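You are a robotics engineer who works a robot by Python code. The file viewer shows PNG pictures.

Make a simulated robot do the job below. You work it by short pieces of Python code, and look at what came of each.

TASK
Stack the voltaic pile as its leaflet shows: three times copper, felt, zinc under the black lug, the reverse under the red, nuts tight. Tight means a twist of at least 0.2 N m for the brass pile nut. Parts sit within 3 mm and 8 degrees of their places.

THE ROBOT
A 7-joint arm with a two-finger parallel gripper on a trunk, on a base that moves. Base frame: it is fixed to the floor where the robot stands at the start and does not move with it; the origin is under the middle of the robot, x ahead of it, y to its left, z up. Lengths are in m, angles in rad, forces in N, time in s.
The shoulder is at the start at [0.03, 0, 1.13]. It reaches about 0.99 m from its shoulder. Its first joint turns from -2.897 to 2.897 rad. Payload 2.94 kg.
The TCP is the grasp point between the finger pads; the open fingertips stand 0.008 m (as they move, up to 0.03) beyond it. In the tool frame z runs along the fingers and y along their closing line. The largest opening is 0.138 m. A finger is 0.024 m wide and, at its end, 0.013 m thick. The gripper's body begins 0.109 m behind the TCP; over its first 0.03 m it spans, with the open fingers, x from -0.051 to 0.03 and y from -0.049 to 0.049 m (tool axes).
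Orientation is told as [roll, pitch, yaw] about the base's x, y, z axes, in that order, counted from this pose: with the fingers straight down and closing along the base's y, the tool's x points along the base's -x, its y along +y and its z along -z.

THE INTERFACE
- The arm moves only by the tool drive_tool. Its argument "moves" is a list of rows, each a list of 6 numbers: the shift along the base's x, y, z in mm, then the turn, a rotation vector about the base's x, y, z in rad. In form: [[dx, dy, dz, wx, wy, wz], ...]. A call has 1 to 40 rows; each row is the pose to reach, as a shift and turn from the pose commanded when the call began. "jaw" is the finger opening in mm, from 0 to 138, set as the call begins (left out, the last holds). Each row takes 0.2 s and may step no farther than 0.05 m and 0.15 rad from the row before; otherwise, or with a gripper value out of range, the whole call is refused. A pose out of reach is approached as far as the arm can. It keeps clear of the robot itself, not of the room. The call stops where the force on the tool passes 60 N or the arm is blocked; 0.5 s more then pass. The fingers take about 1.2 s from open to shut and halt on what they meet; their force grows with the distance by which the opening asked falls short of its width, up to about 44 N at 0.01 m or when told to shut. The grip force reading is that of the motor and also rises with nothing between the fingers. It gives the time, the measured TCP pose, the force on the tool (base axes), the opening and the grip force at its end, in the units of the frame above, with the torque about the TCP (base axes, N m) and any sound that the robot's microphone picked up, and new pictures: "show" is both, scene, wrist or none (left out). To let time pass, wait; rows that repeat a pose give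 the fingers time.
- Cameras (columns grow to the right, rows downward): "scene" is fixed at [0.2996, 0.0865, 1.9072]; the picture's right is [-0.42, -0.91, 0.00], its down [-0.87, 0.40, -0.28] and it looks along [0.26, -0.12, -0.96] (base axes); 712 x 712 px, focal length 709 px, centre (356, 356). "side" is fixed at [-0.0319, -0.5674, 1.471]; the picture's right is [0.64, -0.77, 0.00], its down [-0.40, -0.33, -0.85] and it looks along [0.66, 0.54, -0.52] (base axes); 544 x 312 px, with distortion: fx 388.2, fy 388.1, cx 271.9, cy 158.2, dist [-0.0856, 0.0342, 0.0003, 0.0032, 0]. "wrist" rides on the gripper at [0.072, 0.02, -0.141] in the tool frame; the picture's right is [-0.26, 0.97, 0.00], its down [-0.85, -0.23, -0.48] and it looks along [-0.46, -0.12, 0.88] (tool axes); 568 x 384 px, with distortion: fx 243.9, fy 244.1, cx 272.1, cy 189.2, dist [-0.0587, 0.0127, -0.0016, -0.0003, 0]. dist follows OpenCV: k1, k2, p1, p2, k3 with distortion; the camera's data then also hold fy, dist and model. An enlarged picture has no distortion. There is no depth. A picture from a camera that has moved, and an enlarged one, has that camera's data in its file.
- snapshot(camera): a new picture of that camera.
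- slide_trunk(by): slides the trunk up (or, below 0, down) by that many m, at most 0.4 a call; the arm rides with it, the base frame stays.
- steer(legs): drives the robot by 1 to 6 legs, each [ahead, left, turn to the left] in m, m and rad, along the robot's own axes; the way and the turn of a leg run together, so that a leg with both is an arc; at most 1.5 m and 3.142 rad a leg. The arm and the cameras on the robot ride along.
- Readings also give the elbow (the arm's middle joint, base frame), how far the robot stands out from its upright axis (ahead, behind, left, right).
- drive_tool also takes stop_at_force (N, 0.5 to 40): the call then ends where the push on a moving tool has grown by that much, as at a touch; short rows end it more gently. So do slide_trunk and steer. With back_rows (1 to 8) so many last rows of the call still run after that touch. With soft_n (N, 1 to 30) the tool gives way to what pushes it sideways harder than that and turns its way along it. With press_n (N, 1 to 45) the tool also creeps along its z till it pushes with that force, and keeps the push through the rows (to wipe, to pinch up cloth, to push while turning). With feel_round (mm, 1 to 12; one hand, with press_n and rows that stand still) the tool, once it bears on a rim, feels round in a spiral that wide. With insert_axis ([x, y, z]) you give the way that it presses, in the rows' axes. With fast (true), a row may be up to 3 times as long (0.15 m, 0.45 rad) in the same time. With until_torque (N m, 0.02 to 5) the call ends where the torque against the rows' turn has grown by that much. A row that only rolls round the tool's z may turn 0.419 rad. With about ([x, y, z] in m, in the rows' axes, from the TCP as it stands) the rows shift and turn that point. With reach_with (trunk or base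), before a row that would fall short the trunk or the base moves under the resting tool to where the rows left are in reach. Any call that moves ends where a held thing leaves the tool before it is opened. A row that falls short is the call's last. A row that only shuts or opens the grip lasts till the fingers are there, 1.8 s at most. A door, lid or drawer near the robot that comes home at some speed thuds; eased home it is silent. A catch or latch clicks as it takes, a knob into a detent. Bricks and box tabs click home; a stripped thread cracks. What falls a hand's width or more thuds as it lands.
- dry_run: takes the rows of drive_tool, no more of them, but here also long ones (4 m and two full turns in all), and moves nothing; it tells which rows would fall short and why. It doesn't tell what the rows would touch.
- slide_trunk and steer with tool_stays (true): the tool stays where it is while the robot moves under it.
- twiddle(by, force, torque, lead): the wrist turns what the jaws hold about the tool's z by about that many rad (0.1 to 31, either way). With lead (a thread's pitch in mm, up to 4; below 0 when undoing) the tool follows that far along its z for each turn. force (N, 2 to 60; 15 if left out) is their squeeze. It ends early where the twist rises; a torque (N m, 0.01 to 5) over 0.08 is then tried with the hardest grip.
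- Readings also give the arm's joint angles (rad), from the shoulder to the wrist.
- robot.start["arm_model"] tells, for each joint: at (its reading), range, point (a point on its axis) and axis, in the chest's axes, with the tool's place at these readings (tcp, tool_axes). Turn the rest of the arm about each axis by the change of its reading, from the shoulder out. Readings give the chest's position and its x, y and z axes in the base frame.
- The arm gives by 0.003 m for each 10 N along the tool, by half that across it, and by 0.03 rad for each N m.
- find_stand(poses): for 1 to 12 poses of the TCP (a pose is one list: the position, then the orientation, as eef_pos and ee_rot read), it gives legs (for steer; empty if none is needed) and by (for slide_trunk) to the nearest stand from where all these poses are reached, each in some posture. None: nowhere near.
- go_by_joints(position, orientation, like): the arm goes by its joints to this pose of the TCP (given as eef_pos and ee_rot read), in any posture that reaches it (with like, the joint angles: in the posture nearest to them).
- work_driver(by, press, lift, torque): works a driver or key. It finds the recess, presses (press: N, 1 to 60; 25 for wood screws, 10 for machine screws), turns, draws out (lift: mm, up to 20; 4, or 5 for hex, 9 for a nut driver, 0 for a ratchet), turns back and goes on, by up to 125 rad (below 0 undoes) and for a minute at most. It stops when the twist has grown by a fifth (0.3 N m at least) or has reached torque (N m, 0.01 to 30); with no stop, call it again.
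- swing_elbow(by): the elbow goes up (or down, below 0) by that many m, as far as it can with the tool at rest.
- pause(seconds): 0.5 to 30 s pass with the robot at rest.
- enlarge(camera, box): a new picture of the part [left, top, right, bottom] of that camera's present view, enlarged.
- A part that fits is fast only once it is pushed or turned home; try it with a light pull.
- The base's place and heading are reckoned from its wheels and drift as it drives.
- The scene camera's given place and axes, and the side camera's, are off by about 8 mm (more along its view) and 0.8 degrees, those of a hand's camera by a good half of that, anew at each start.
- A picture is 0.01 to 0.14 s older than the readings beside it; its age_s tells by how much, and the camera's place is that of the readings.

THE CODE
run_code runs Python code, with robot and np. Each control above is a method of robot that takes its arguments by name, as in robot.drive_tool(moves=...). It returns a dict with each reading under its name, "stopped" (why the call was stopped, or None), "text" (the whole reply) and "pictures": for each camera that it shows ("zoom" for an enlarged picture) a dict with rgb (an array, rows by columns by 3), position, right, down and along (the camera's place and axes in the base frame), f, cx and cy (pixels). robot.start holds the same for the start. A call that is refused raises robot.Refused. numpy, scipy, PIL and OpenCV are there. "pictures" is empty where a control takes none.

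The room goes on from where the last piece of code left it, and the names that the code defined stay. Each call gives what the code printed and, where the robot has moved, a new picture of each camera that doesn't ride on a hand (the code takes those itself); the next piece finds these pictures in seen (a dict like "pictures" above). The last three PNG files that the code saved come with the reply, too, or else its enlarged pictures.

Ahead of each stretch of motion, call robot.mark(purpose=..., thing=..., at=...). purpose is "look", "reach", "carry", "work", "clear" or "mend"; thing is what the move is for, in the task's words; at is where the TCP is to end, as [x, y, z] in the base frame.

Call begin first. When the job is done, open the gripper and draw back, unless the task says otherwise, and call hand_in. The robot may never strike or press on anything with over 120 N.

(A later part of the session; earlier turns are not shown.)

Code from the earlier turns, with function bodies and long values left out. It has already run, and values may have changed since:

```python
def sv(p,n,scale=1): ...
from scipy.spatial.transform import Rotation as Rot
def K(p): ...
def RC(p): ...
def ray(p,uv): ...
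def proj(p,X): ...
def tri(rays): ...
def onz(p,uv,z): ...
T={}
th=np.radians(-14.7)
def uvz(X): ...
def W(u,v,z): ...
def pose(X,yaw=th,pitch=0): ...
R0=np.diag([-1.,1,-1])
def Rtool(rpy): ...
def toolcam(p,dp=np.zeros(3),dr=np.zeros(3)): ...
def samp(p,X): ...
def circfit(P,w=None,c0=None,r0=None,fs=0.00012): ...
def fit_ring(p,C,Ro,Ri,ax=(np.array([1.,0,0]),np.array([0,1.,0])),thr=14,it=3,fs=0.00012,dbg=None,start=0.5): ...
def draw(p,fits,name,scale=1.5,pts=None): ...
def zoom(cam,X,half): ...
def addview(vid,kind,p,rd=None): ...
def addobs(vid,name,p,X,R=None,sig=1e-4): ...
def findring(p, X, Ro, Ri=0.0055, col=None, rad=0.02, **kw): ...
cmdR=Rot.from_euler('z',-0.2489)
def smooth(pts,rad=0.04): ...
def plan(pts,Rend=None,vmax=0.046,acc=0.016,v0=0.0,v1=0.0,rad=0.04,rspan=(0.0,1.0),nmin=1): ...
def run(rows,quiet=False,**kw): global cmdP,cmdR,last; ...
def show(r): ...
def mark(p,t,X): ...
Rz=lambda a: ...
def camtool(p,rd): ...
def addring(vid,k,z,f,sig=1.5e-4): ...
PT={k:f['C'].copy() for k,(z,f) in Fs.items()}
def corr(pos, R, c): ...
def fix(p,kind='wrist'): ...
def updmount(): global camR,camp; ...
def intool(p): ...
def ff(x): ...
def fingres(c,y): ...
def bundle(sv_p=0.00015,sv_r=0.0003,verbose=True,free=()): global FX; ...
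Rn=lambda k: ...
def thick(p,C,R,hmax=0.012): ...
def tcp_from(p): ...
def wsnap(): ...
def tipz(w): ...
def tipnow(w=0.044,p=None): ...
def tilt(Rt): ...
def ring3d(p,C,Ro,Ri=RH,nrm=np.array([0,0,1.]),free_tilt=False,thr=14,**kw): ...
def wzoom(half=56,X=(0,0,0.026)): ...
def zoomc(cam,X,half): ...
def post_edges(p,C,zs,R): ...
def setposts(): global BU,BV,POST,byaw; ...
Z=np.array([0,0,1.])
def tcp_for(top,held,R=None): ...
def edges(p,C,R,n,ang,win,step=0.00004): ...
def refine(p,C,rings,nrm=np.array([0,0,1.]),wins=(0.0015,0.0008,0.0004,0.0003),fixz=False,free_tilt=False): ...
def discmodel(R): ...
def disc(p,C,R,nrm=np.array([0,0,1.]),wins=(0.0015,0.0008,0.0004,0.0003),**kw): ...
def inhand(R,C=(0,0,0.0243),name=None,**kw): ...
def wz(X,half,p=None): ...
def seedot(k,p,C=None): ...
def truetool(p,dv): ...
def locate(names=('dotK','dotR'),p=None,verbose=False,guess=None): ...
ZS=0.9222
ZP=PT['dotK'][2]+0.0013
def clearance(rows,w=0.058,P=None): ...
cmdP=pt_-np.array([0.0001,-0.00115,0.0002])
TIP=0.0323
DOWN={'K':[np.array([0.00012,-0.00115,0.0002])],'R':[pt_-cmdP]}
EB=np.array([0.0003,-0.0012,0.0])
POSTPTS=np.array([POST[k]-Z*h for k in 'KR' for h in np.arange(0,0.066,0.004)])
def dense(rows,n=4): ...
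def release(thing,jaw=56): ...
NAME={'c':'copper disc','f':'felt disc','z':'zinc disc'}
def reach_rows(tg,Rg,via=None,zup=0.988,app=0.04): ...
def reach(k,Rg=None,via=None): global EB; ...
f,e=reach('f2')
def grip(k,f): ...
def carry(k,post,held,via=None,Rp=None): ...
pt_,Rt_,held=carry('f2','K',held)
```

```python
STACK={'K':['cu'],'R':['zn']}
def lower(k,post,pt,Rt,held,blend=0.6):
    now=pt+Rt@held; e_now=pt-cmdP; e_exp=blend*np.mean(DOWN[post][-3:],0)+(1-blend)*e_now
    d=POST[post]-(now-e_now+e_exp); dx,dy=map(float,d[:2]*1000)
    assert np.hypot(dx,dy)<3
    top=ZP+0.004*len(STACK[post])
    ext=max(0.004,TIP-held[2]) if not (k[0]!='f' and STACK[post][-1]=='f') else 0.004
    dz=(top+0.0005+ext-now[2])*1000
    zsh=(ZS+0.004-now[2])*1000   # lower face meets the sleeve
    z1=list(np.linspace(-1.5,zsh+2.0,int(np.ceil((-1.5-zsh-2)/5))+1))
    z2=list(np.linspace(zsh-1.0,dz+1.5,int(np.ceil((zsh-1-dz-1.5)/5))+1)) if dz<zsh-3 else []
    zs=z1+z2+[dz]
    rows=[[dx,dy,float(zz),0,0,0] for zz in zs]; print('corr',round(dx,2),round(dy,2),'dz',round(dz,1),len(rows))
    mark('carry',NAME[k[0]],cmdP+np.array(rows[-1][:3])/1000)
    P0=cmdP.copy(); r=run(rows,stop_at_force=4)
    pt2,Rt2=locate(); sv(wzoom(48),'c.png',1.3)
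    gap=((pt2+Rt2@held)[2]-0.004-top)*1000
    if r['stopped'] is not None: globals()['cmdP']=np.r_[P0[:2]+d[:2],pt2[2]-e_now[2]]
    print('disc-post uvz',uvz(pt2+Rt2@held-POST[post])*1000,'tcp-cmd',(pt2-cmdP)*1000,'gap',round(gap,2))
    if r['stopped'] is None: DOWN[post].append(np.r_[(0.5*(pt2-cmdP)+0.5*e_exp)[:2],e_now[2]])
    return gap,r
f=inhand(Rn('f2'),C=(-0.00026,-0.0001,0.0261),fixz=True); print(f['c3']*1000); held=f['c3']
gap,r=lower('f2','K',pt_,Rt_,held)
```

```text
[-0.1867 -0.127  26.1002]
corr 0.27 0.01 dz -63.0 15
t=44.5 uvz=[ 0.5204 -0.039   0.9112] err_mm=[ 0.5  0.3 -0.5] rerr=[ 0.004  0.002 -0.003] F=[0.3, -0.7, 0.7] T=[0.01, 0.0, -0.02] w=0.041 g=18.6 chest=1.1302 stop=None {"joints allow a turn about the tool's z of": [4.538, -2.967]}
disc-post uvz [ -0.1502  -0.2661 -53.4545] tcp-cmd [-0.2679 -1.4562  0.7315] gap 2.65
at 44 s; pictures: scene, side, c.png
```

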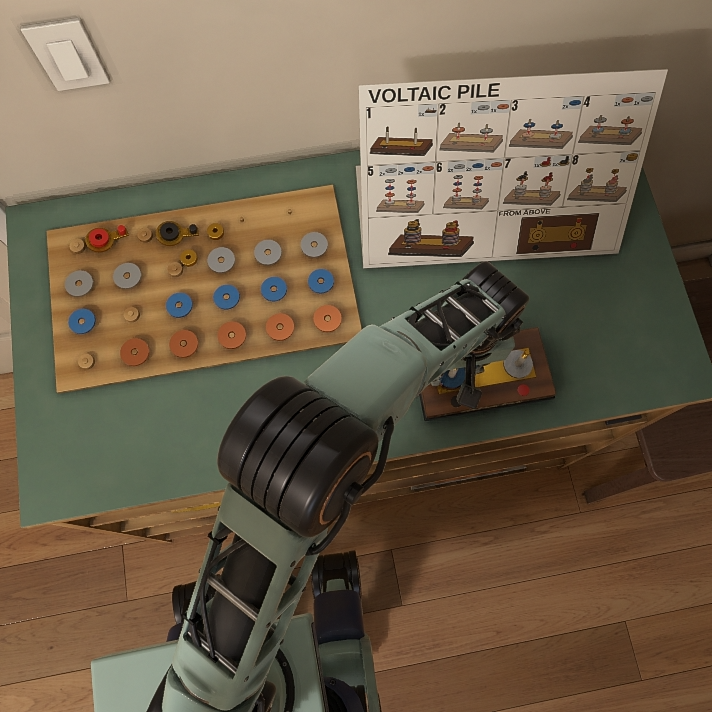

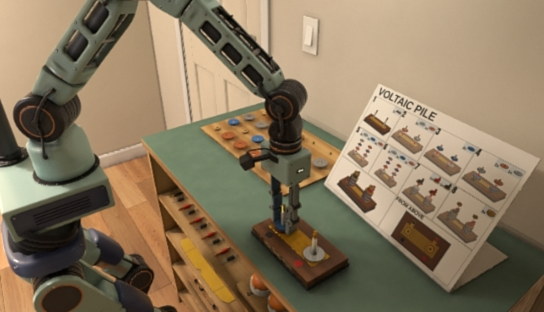

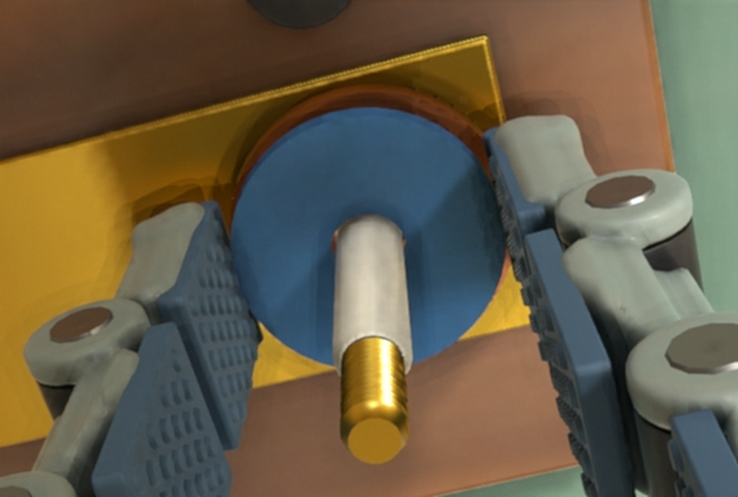

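```python
def carry(k,post,held,via=None,Rp=None):
    Rp=Rp or Rz(th)
    tg=tcp_for(POST[post]+Z*0.009,held,Rp)-np.mean(DOWN[post][-3:],0)
    pts=[cmdP+Z*0.085]+([via] if via is not None else [])+[tg+Z*0.032,tg]
    rows=plan(pts,Rp,rad=[(0.07,0.10)]+([0.07] if via is not None else [])+[(0.08,0.026)],acc=0.010,rspan=(0.2,0.8))
    cl=clearance(dense(rows),w=0.044); m=9
    for r_ in dense(rows):
        pt=cmdP+r_[:3]/1000; Q=(POSTPTS-pt)@((Rot.from_rotvec(r_[3:])*cmdR).as_matrix()@R0)
        m=min(m,np.linalg.norm(np.maximum(0,np.maximum(np.array([-.024,-.04,-.11])-Q,Q-np.array([.024,.04,held[2]+0.004]))),axis=1).min())
    print('rows',len(rows),'leaflet',cl,'posts',round(m,4)); assert cl[0]>0.02 and m>0.003
    mark('carry',NAME[k[0]],tg); r=run(rows); assert r['stopped'] is None
    pt,Rt=locate(); f=inhand(Rn(k),C=held,name='b.png',fixz=True)
    print('held',f['c3']*1000,f['good'],'\ndisc-post uvz',uvz(pt+Rt@f['c3']-POST[post])*1000,'tcp-cmd',(pt-cmdP)*1000,tilt(Rt))
    assert np.linalg.norm(f['c3']-held)<0.0005 and f['good'][0]>30
    return pt,Rt,f['c3']
cur=('f2','K'); EBS=[e]
def cycle(k,post,Rg=None,via=None):
    global cur,gap,r,pt_,Rt_,held,EB,f
    assert gap<4.0
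    release(NAME[cur[0][0]]); STACK[cur[1]].append(cur[0].rstrip('123456')); gap=99
    print('==',k,post,STACK)
    f,e=reach(k,Rg,via); EBS.append(e); EB=np.mean(EBS[-4:],0); cur=(k,post)
    assert f['good'][0]>40 and f['good'][2]>70
    held=grip(k,f)
    pt_,Rt_,held=carry(k,post,held,via)
    gap,r=lower(k,post,pt_,Rt_,held)
cycle('f3','R')
```

```text
== f3 R {'K': ['cu', 'f'], 'R': ['zn']}
rows 17 leaflet (np.float64(0.1418), (37, 0)) posts 0.0166
t=48.9 uvz=[0.7133 0.3563 0.8939] err_mm=[-0.3  0.7 -0.1] rerr=[ 0.001  0.001 -0.001] F=[-0.5, -0.6, -0.2] T=[0.0, 0.0, -0.03] w=0.056 g=0.1 chest=1.1299 stop=None {"joints allow a turn about the tool's z of": [3.665, -3.665]}
disc in tool [-0.0573 -0.2041 27.1198] [67, 48, 120, 49] tcp-cmd [ 0.2854 -1.0238  0.62  ]
grip 0.0409 21.5 [0.2, 0.7, -0.4] [ 0.1335 -0.0886 26.4094] [36, 47, 120, 48]
rows 18 leaflet (np.float64(0.1394), (34, 0)) posts 0.0041
t=53.7 uvz=[ 0.5196 -0.1435  0.9736] err_mm=[-0.2  0.3 -0.8] rerr=[-0.     0.002 -0.   ] F=[0.1, 0.5, -0.3] T=[0.04, 0.0, -0.03] w=0.0409 g=21.5 chest=1.1306 stop=None {"joints allow a turn about the tool's z of": [4.538, -2.618]}
held [ 0.1583 -0.1074 26.4095] [45, 49, 87, 25] 
disc-post uvz [-0.5821  0.3934  7.6254] tcp-cmd [-0.9458 -0.2311 -0.5129] [-0.001   0.0017 -0.0014]
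corr 0.23 -0.19 dz -61.4 15
t=55.8 uvz=[ 0.5197 -0.1441  0.9495] err_mm=[0. 0. 0.] rerr=[-0.002  0.001 -0.001] F=[0.2, 0.5, -0.8] T=[0.01, -0.01, 0.0] w=0.0409 g=21.1 chest=1.1306 stop=stopped in row 8: the force on the tool changed by as much as was asked; the commanded pose now lies on the row's line, as far along as the tool got {"joints allow a turn about the tool's z of": [4.538, -2.618], 'stopped in row 8': "the force on the tool changed by as much as was asked; the commanded pose now lies on the row's line, as far along as the tool got"}
disc-post uvz [ -0.2124  -0.6601 -15.9113] tcp-cmd [-1.0858 -1.1596 -0.5129] gap 40.25
at 56 s; pictures: scene, side, a.png, b.png, c.png
```

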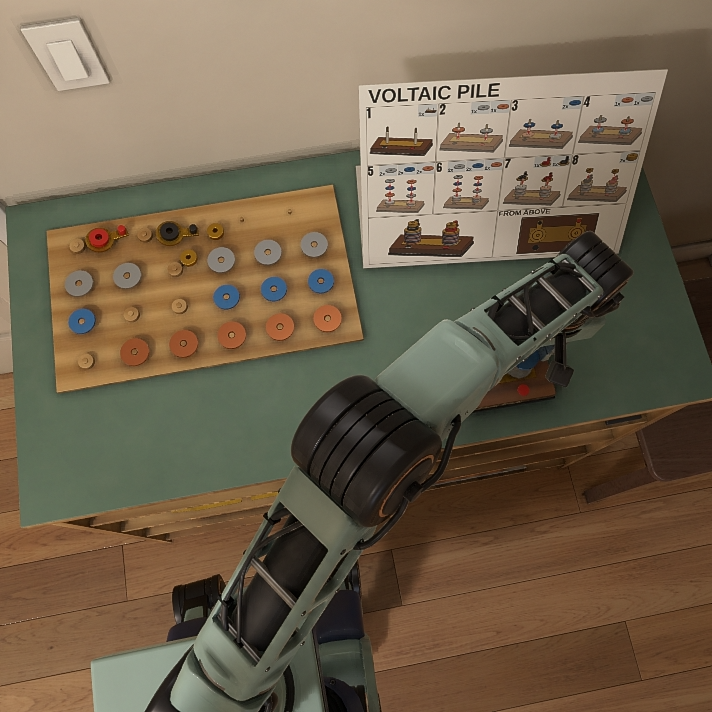

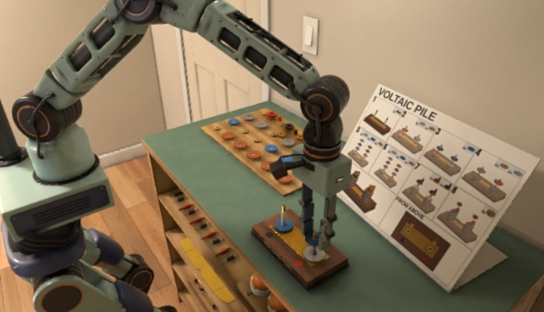

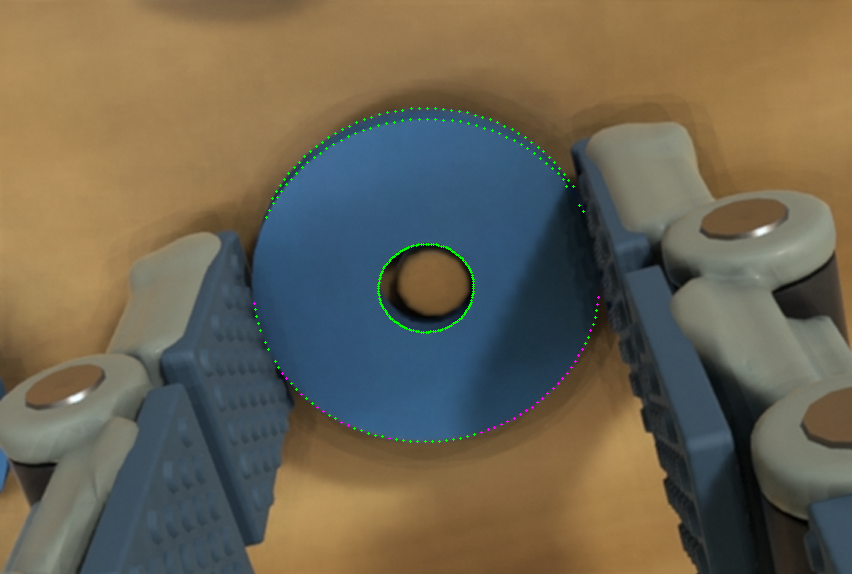

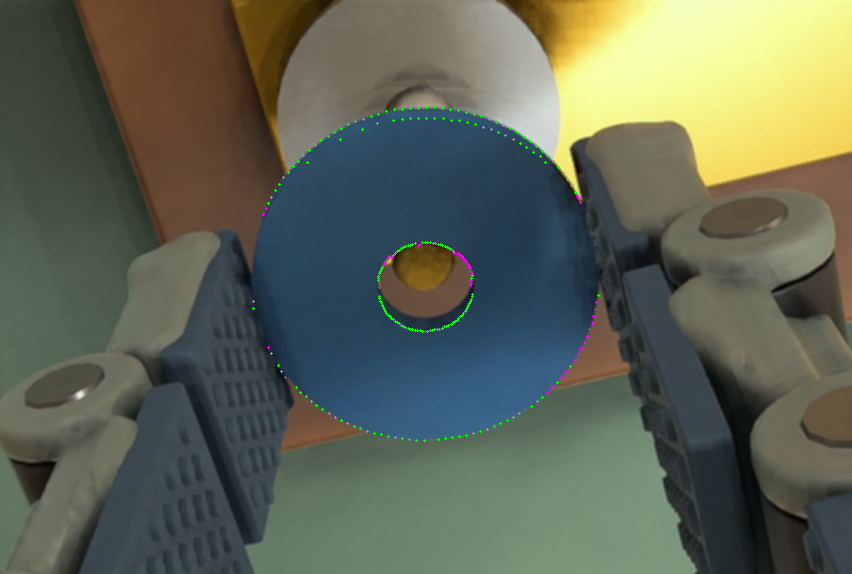

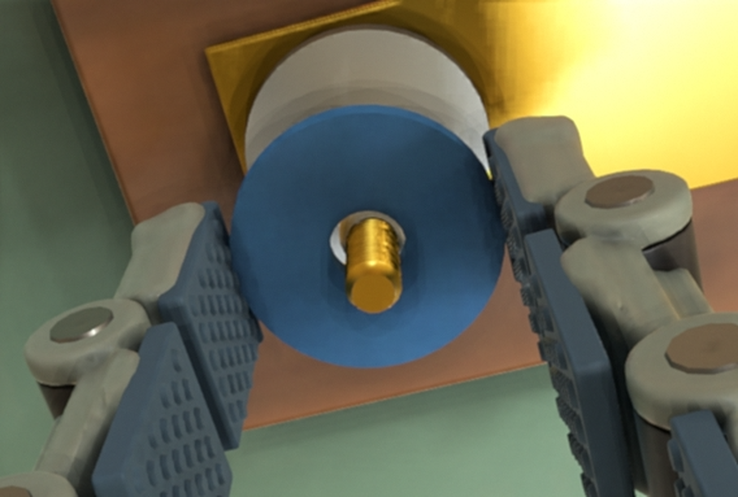

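```python
pt_,Rt_=locate(); f=inhand(0.0205,C=held,name='a.png',free_tilt=True); print(f['c3']*1000,f['nrm'],f['good'])
f=inhand(0.0205,C=held,fixz=True); print(f['c3']*1000); held=f['c3']
def resume(k,post,pt,Rt,held):
    now=pt+Rt@held; d=POST[post]-now; dx,dy=map(float,d[:2]*1000)
    top=ZP+0.004*len(STACK[post]); ext=max(0.004,TIP-held[2]) if not (k[0]!='f' and STACK[post][-1]=='f') else 0.004
    dz=(top+0.0005+ext-now[2])*1000
    zs=[0.0,-1.5]+(list(np.linspace(-4,dz+1.5,int(np.ceil((-4-dz-1.5)/5))+1)) if dz<-6 else [])+[dz]
    rows=[[dx,dy,float(zz),0,0,0] for zz in zs]; print('corr',round(dx,2),round(dy,2),'dz',round(dz,1))
    mark('carry',NAME[k[0]],cmdP+np.array(rows[-1][:3])/1000)
    P0=cmdP.copy(); e_now=pt-cmdP; r=run(rows,stop_at_force=4)
    pt2,Rt2=locate(); sv(wzoom(48),'c.png',1.3); gap=((pt2+Rt2@held)[2]-0.004-top)*1000
    if r['stopped'] is not None: globals()['cmdP']=np.r_[P0[:2]+d[:2],pt2[2]-e_now[2]]
    print('disc-post uvz',uvz(pt2+Rt2@held-POST[post])*1000,'tcp-cmd',(pt2-cmdP)*1000,'gap',round(gap,2))
    return gap,r
DOWN['R'].append(pt_-cmdP)
gap,r=resume('f3','R',pt_,Rt_,held)
```

```text
[-0.2312 -0.1663 27.5514] [ 0.0216  0.0145 -0.9997] [58, 49, 51, 36]
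[ 0.186  -0.1775 26.4095]
corr 0.43 0.65 dz -37.9
t=58.3 uvz=[ 0.521  -0.1423  0.9122] err_mm=[ 0.7  0.7 -0.8] rerr=[-0.002  0.001 -0.001] F=[-0.2, -1.3, -0.4] T=[0.01, 0.01, 0.03] w=0.0409 g=21.9 chest=1.1306 stop=None {"joints allow a turn about the tool's z of": [4.538, -2.618]}
disc-post uvz [  0.3636   0.0798 -53.3489] tcp-cmd [-0.7542 -1.1721 -0.0718] gap 2.81
at 58 s; pictures: scene, side, a.png, c.png
```

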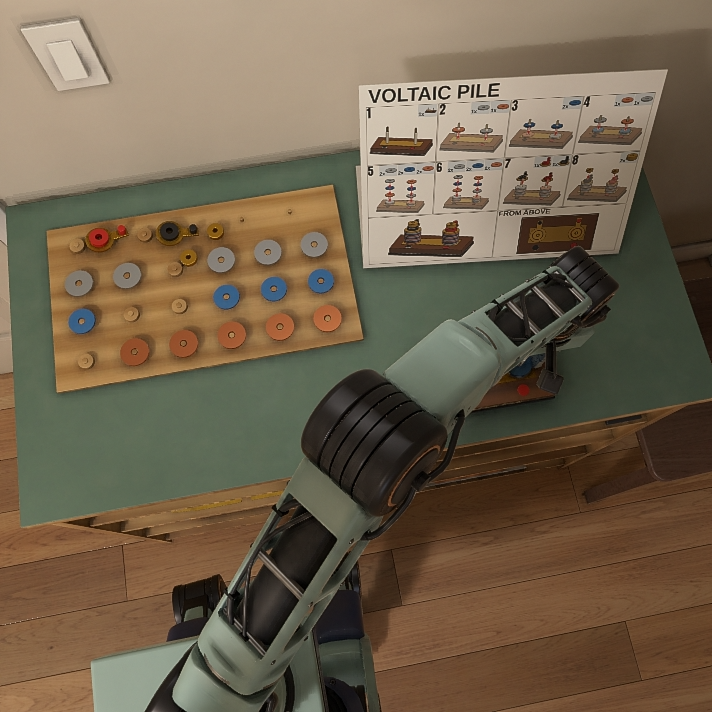

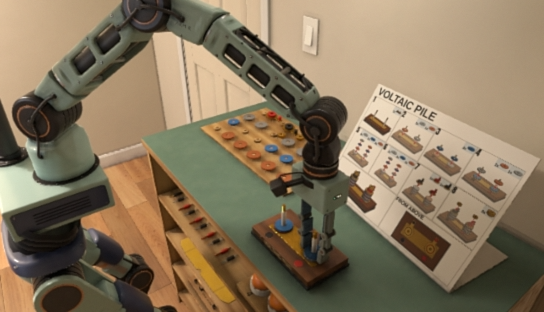

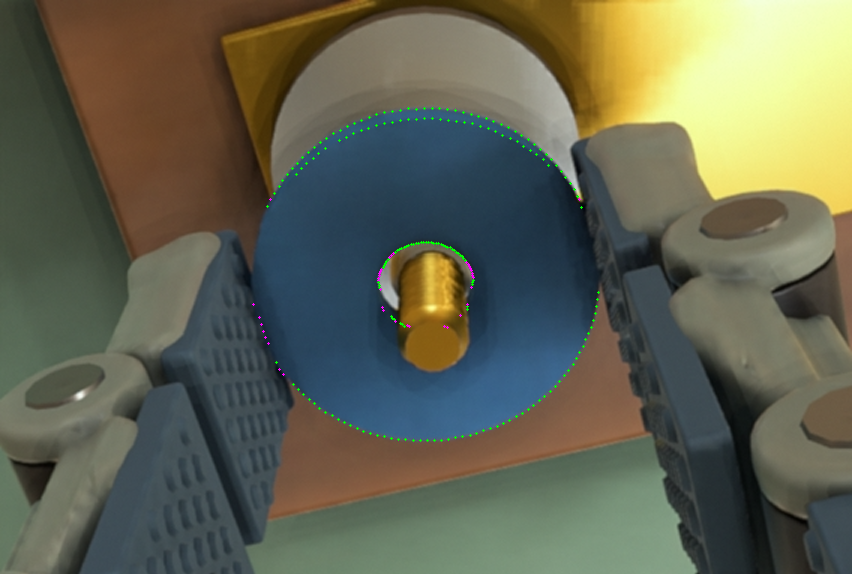

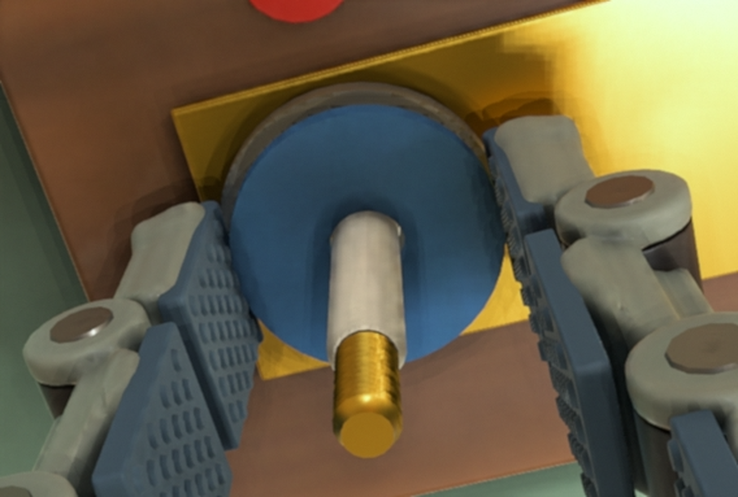

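```python
ZS=0.9205
DOWN['R']=[np.array([-0.00075,-0.00105,-0.0003])]*3
DOWN['K']=[np.array([-0.0001,-0.0013,0.0006])]*3
lower.__defaults__=(0.9,)
cycle('zn4','K')
```

```text
== zn4 K {'K': ['cu', 'f'], 'R': ['zn', 'f']}
rows 18 leaflet (np.float64(0.0701), (46, 0)) posts 0.0176
t=63.0 uvz=[0.7796 0.2808 0.8936] err_mm=[ 0.5  0.4 -0.2] rerr=[-0.002  0.001 -0.001] F=[0.4, 0.1, -0.1] T=[0.0, 0.02, 0.02] w=0.056 g=0.1 chest=1.1312 stop=None {"joints allow a turn about the tool's z of": [3.491, -3.316]}
disc in tool [ 0.1584 -0.2158 24.8087] [70, 45, 120, 47] tcp-cmd [ 0.3379 -0.7398 -1.4742]
grip 0.0442 17.9 [0.3, 0.9, -0.8] [-0.0282 -0.1214 26.5026] [63, 45, 120, 46]
rows 15 leaflet (np.float64(0.1084), (27, 0)) posts 0.0044
t=67.3 uvz=[ 0.5198 -0.0394  0.9737] err_mm=[-0.4 -0.  -1. ] rerr=[-0.002  0.001 -0.001] F=[0.2, 0.6, -0.8] T=[0.01, -0.02, 0.0] w=0.0442 g=17.9 chest=1.1313 stop=None {"joints allow a turn about the tool's z of": [4.538, -2.967]}
held [-0.0107 -0.1086 26.5027] [62, 46, 112, 40] 
disc-post uvz [-0.6183 -0.2286  8.1941] tcp-cmd [-0.6955 -1.3845 -0.2059] [ 0.0001  0.0018 -0.0016]
corr 0.12 -0.01 dz -59.8 15
t=70.5 uvz=[ 0.5211 -0.0395  0.9141] err_mm=[ 0.7 -0.4 -0.8] rerr=[-0.002  0.001 -0.001] F=[0.2, -0.1, 1.5] T=[-0.03, 0.02, 0.0] w=0.0442 g=18.1 chest=1.1314 stop=None {"joints allow a turn about the tool's z of": [4.538, -2.967]}
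disc-post uvz [ -0.1676   0.4647 -51.6863] tcp-cmd [-0.2121 -0.7796 -0.2923] gap 0.41
at 71 s; pictures: scene, side, a.png, b.png, c.png
```

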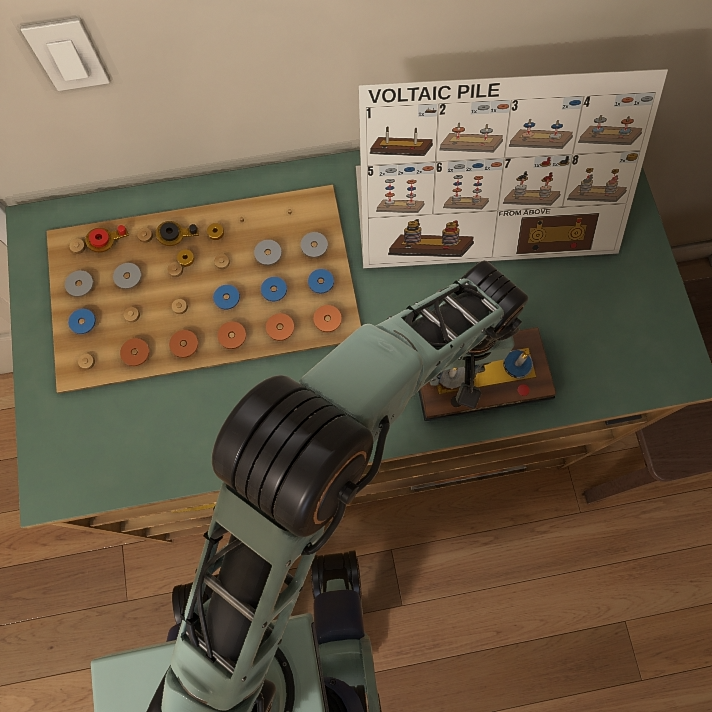

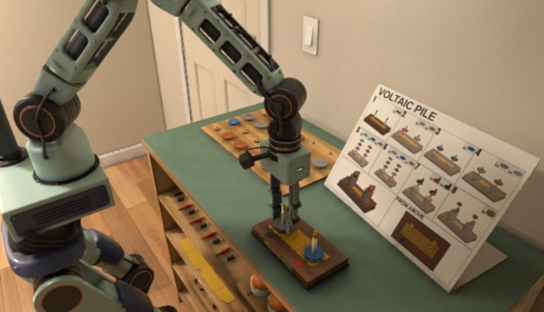

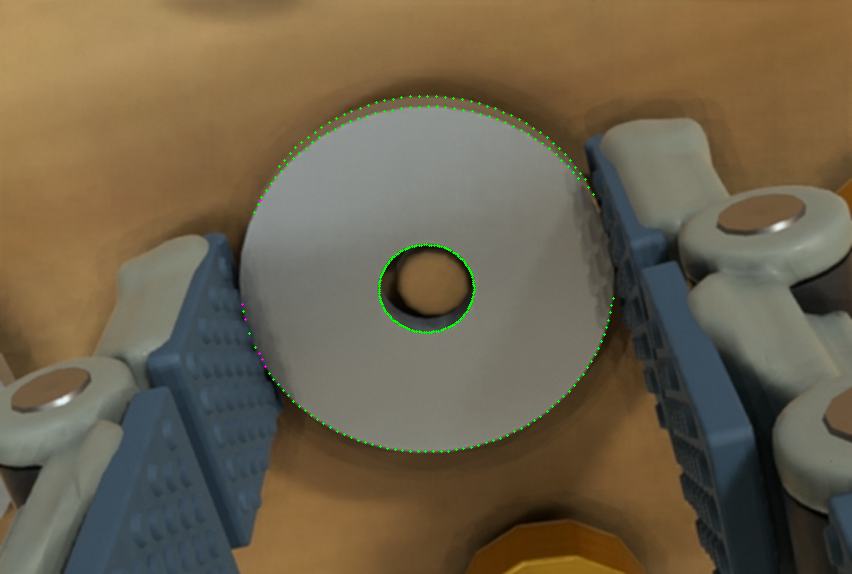

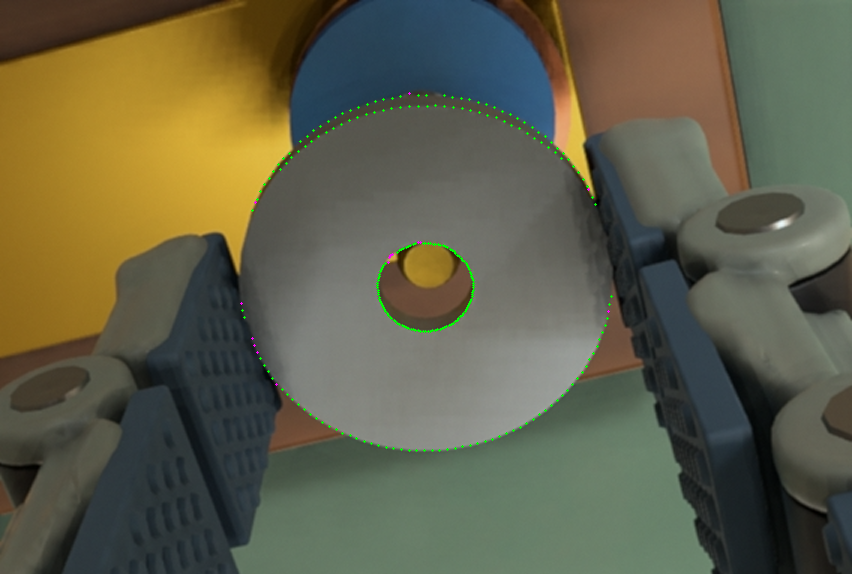

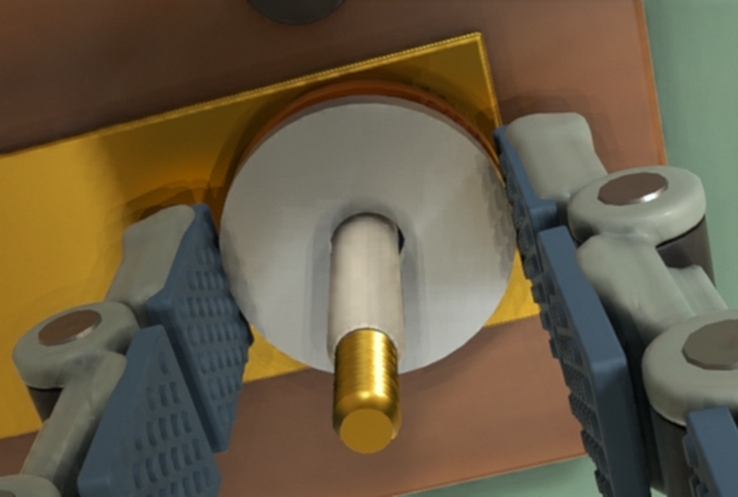

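```python
z=zoomc('scene',T['nut1'],56); zf=fix(z,'scene'); draw(zf,[],'a.png',1.4,pts=[T['nut1'],T['nut2']]); n_sc=zf
z=zoomc('side',T['nut1'],18); zf=fix(z,'side'); draw(zf,[],'b.png',2,pts=[T['nut1'],T['nut2']]); n_sd=zf
```

```text
at 71 s; pictures: a.png, b.png
```

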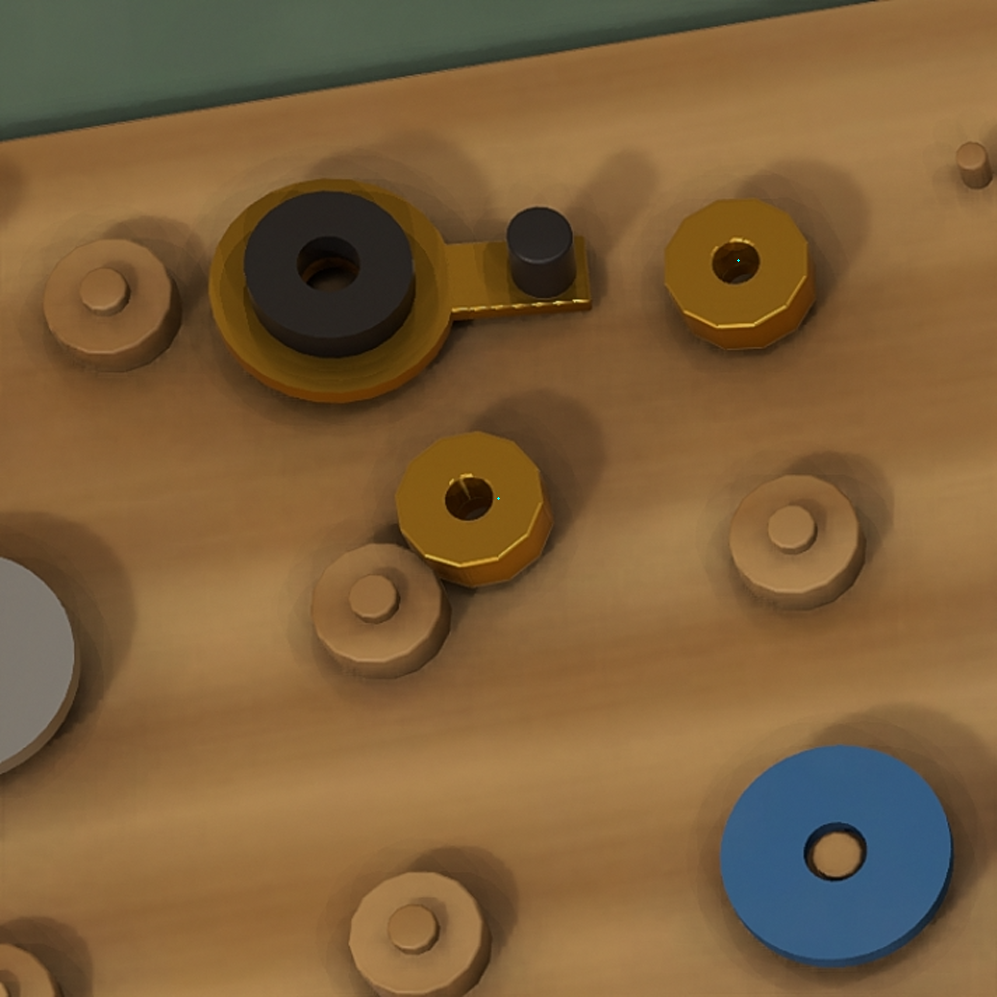

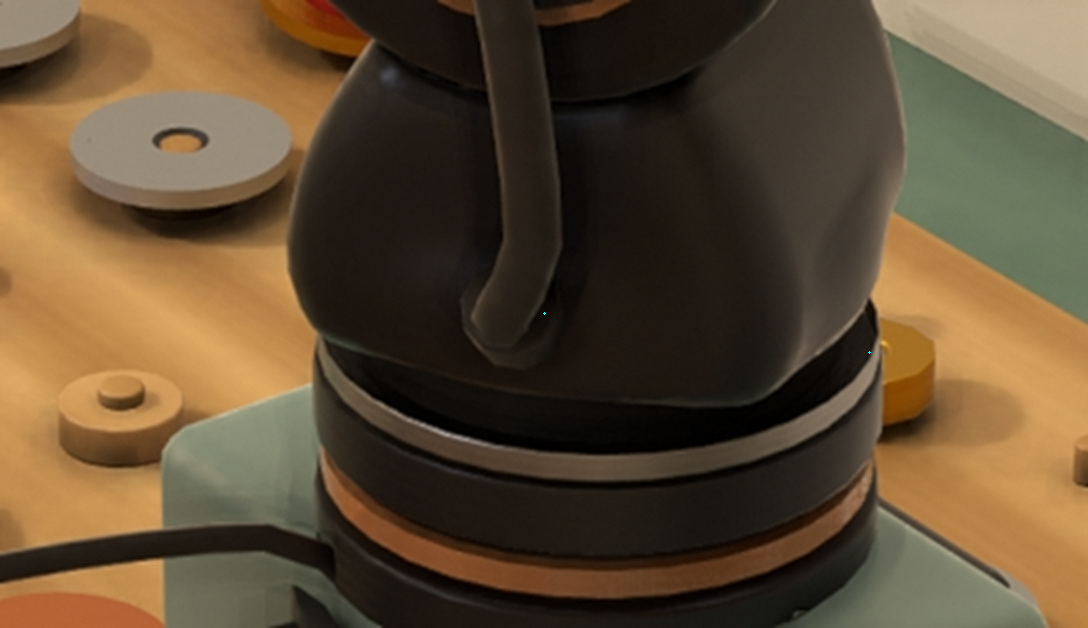

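```python
cycle('cu2','R')
```

```text
== cu2 R {'K': ['cu', 'f', 'zn'], 'R': ['zn', 'f']}
rows 18 leaflet (np.float64(0.1801), (34, 0)) posts 0.0175
t=75.0 uvz=[0.6486 0.4315 0.8942] err_mm=[ 0.  -0.  -0.2] rerr=[-0.004  0.002 -0.001] F=[-0.6, 0.0, -0.4] T=[0.02, -0.02, -0.01] w=0.0558 g=0.2 chest=1.1305 stop=None {"joints allow a turn about the tool's z of": [3.491, -4.014]}
disc in tool [ 0.6767 -1.6068 26.5688] [70, 47, 117, 40] tcp-cmd [ 1.2697  0.5426 -0.281 ]
grip 0.0442 22.4 [-0.1, 0.6, -0.1] [ 0.1143 -0.1115 26.0093] [61, 50, 120, 33]
rows 19 leaflet (np.float64(0.1795), (40, 0)) posts 0.0053
t=80.0 uvz=[ 0.5171 -0.1436  0.9743] err_mm=[-2.9  0.6 -0.9] rerr=[-0.002  0.001 -0.001] F=[0.0, 0.1, -0.6] T=[-0.01, 0.01, -0.02] w=0.0442 g=22.4 chest=1.1302 stop=None {"joints allow a turn about the tool's z of": [4.538, -2.618]}
held [ 0.1247 -0.1295 26.0092] [65, 45, 101, 29] 
disc-post uvz [-0.9593 -0.0496  9.6228] tcp-cmd [-1.6385 -0.7953  0.3224] [-0.0017  0.0014 -0.0023]
corr 0.14 0.03 dz -61.3 15
t=83.3 uvz=[ 0.5196 -0.1428  0.9137] err_mm=[-0.4  0.7 -0.2] rerr=[-0.002  0.001 -0.001] F=[-0.3, 0.0, 0.5] T=[0.02, -0.01, 0.02] w=0.0442 g=22.4 chest=1.1302 stop=None {"joints allow a turn about the tool's z of": [4.538, -2.618]}
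disc-post uvz [  0.4441   0.0112 -51.4894] tcp-cmd [-0.4427 -1.1252  0.4953] gap 0.67
at 83 s; pictures: scene, side, a.png, b.png, c.png
```

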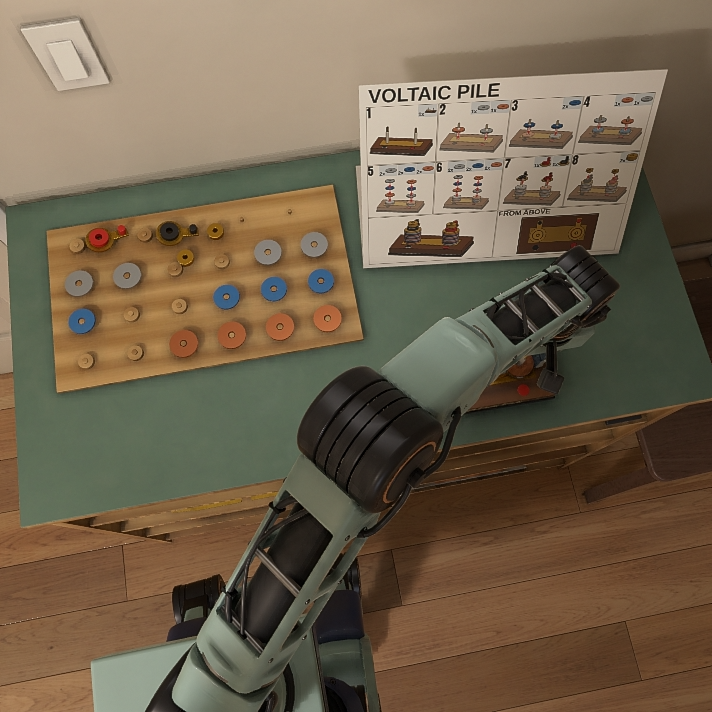

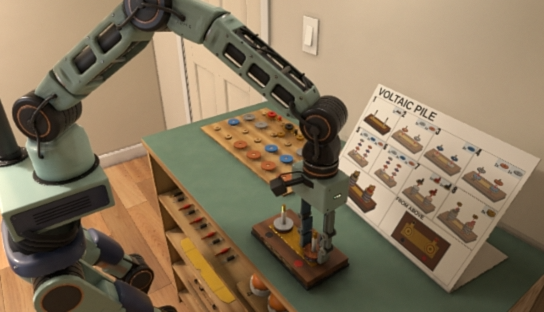

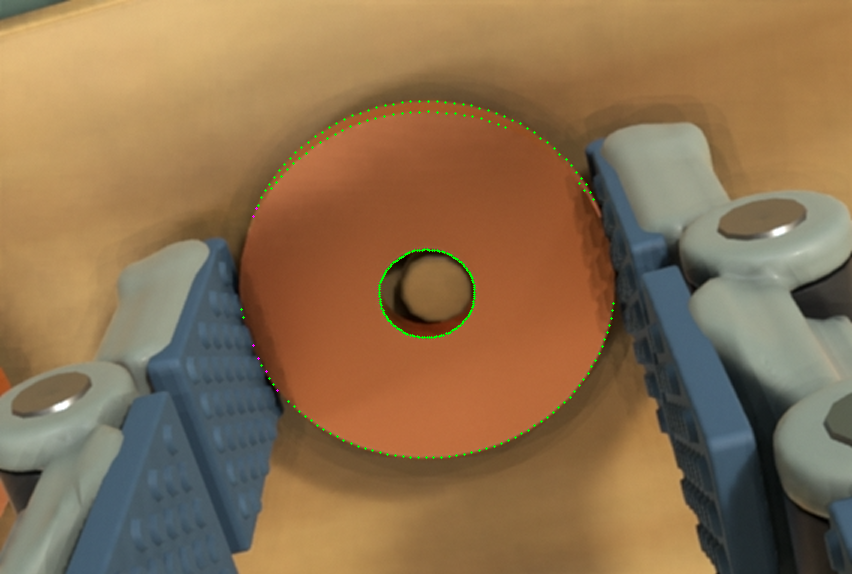

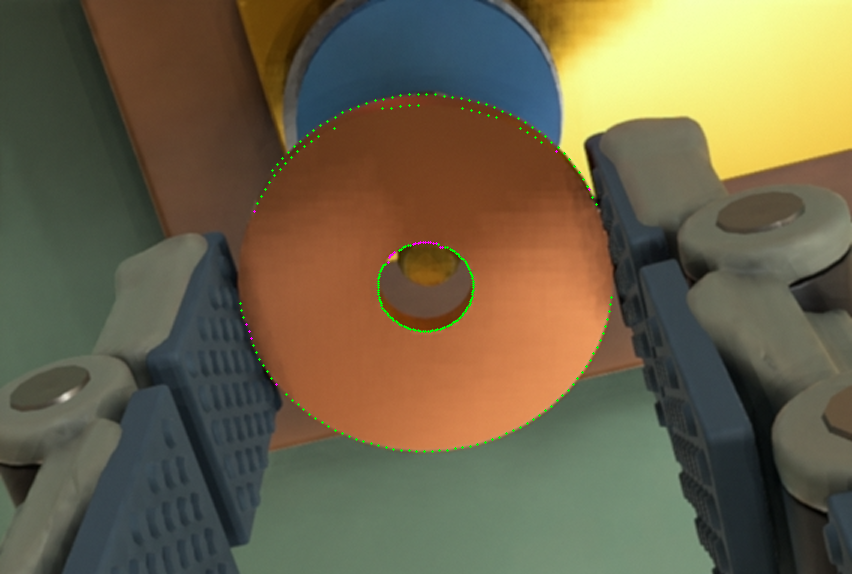

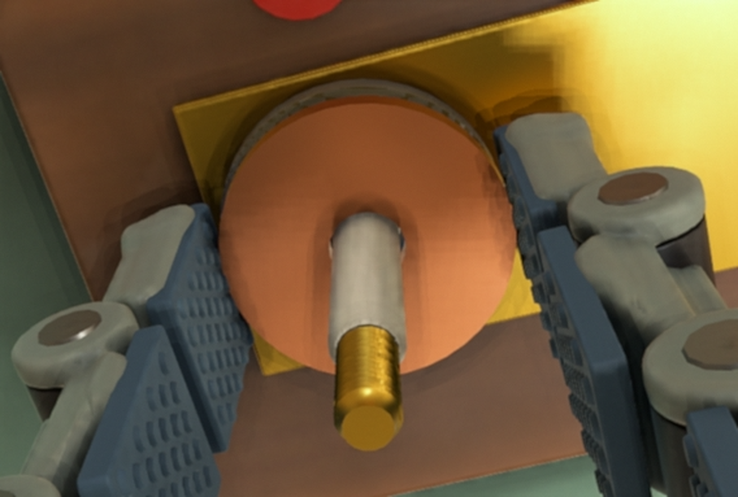

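```python
def grip(k,f):
    c=f['c3']; _,Rt=tcp_from(wsnap())
    dv=np.array([0.5*c[0] if abs(c[0])>0.0015 else 0,0.4*c[1] if abs(c[1])>0.0012 else 0,0.7*(c[2]-0.0265) if abs(c[2]-0.0262)>0.0013 else 0]); d=Rt@dv*1000
    mark('reach',NAME[k[0]],cmdP+d/1000)
    r=run([[*map(float,d),0,0,0]]*(1 if not dv.any() else 4),jaw=Rn(k)*2000-5.0,quiet=True)
    g=inhand(Rn(k),C=(c-dv)*[1,0,1],name='a.png'); print('grip',r['width'],r['grip_force'],r['wrist_force'],g['c3']*1000,g['good'])
    assert abs(r['width']-2*Rn(k))<0.002 and r['grip_force']>10
    return g['c3']
cycle('cu3','K')
if gap<4: cycle('zn5','R')
```

```text
== cu3 K {'K': ['cu', 'f', 'zn'], 'R': ['zn', 'f', 'cu']}
rows 18 leaflet (np.float64(0.1545), (42, 0)) posts 0.0177
t=88.0 uvz=[0.6498 0.3534 0.8933] err_mm=[ 0.9 -2.1 -1.1] rerr=[-0.002  0.001 -0.001] F=[1.0, 0.5, 0.1] T=[0.0, 0.0, 0.03] w=0.0556 g=0.0 chest=1.1306 stop=None {"joints allow a turn about the tool's z of": [3.84, -3.84]}
disc in tool [ 1.3152  2.094  25.3331] [70, 50, 120, 38] tcp-cmd [ 1.2163 -2.8175 -1.491 ]
grip 0.0434 17.1 [-0.2, 0.6, 0.2] [ 0.1245 -0.0991 25.0171] [62, 50, 120, 32]
rows 16 leaflet (np.float64(0.1833), (34, 0)) posts 0.0047
t=92.8 uvz=[ 0.5208 -0.041   0.9736] err_mm=[ 0.  -1.7  0.1] rerr=[-0.002  0.001 -0.001] F=[-0.8, 0.2, -0.3] T=[-0.01, -0.01, -0.01] w=0.0434 g=17.3 chest=1.1301 stop=None {"joints allow a turn about the tool's z of": [4.538, -2.967]}
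held [ 0.1252 -0.1123 25.0171] [65, 48, 116, 26] 
disc-post uvz [-0.0303 -0.2268  9.4435] tcp-cmd [-0.1722 -1.366   0.7744] [-0.0019  0.0016 -0.0021]
corr 0.05 0.08 dz -53.8 14
t=95.9 uvz=[ 0.5196 -0.0403  0.9202] err_mm=[-1.  -0.8  0.4] rerr=[-0.002  0.001 -0.001] F=[0.0, 0.4, 0.2] T=[0.02, -0.02, -0.01] w=0.0434 g=17.1 chest=1.1301 stop=None {"joints allow a turn about the tool's z of": [4.538, -2.967]}
disc-post uvz [ -0.1878  -0.0769 -45.0664] tcp-cmd [-0.3494 -1.2669  0.0253] gap 3.03
== zn5 R {'K': ['cu', 'f', 'zn', 'cu'], 'R': ['zn', 'f', 'cu']}
rows 15 leaflet (np.float64(0.0559), (40, 0)) posts 0.0193
t=100.0 uvz=[0.7773 0.2023 0.8937] err_mm=[-1.6 -1.5 -1. ] rerr=[-0.002  0.001 -0.003] F=[-1.1, -0.4, -1.0] T=[0.0, -0.01, 0.03] w=0.0561 g=0.1 chest=1.131 stop=None {"joints allow a turn about the tool's z of": [3.665, -3.142]}
disc in tool [-1.6372  1.6376 24.9895] [70, 45, 120, 48] tcp-cmd [-1.2805 -2.1124 -2.1688]
grip 0.0439 17.4 [0.7, -0.1, 0.1] [-1.4911 -0.1176 25.5024] [64, 45, 120, 47]
rows 16 leaflet (np.float64(0.0599), (23, 0)) posts 0.0051
t=104.4 uvz=[ 0.5192 -0.1425  0.9736] err_mm=[ 1.   0.7 -0.9] rerr=[-0.002  0.001 -0.003] F=[0.1, 0.0, -1.0] T=[-0.02, 0.04, 0.03] w=0.0439 g=17.9 chest=1.1306 stop=None {"joints allow a turn about the tool's z of": [4.538, -2.618]}
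held [-1.4761 -0.1132 25.5025] [64, 42, 114, 46] 
disc-post uvz [0.555  0.8106 8.4296] tcp-cmd [ 0.0845 -0.3816 -0.6614] [-0.0015  0.0016 -0.0031]
corr -0.02 -0.03 dz -53.3 14
t=107.6 uvz=[ 0.5185 -0.1426  0.9188] err_mm=[ 0.3  0.8 -2.4] rerr=[-0.002  0.001 -0.003] F=[0.2, 0.1, -0.5] T=[0.0, -0.02, -0.01] w=0.0439 g=17.6 chest=1.1306 stop=None {"joints allow a turn about the tool's z of": [4.538, -2.618]}
disc-post uvz [ -0.1942   0.6975 -44.0785] tcp-cmd [-0.6957 -0.2944  0.1224] gap 4.08
at 108 s; pictures: scene, side, a.png, b.png, c.png
```

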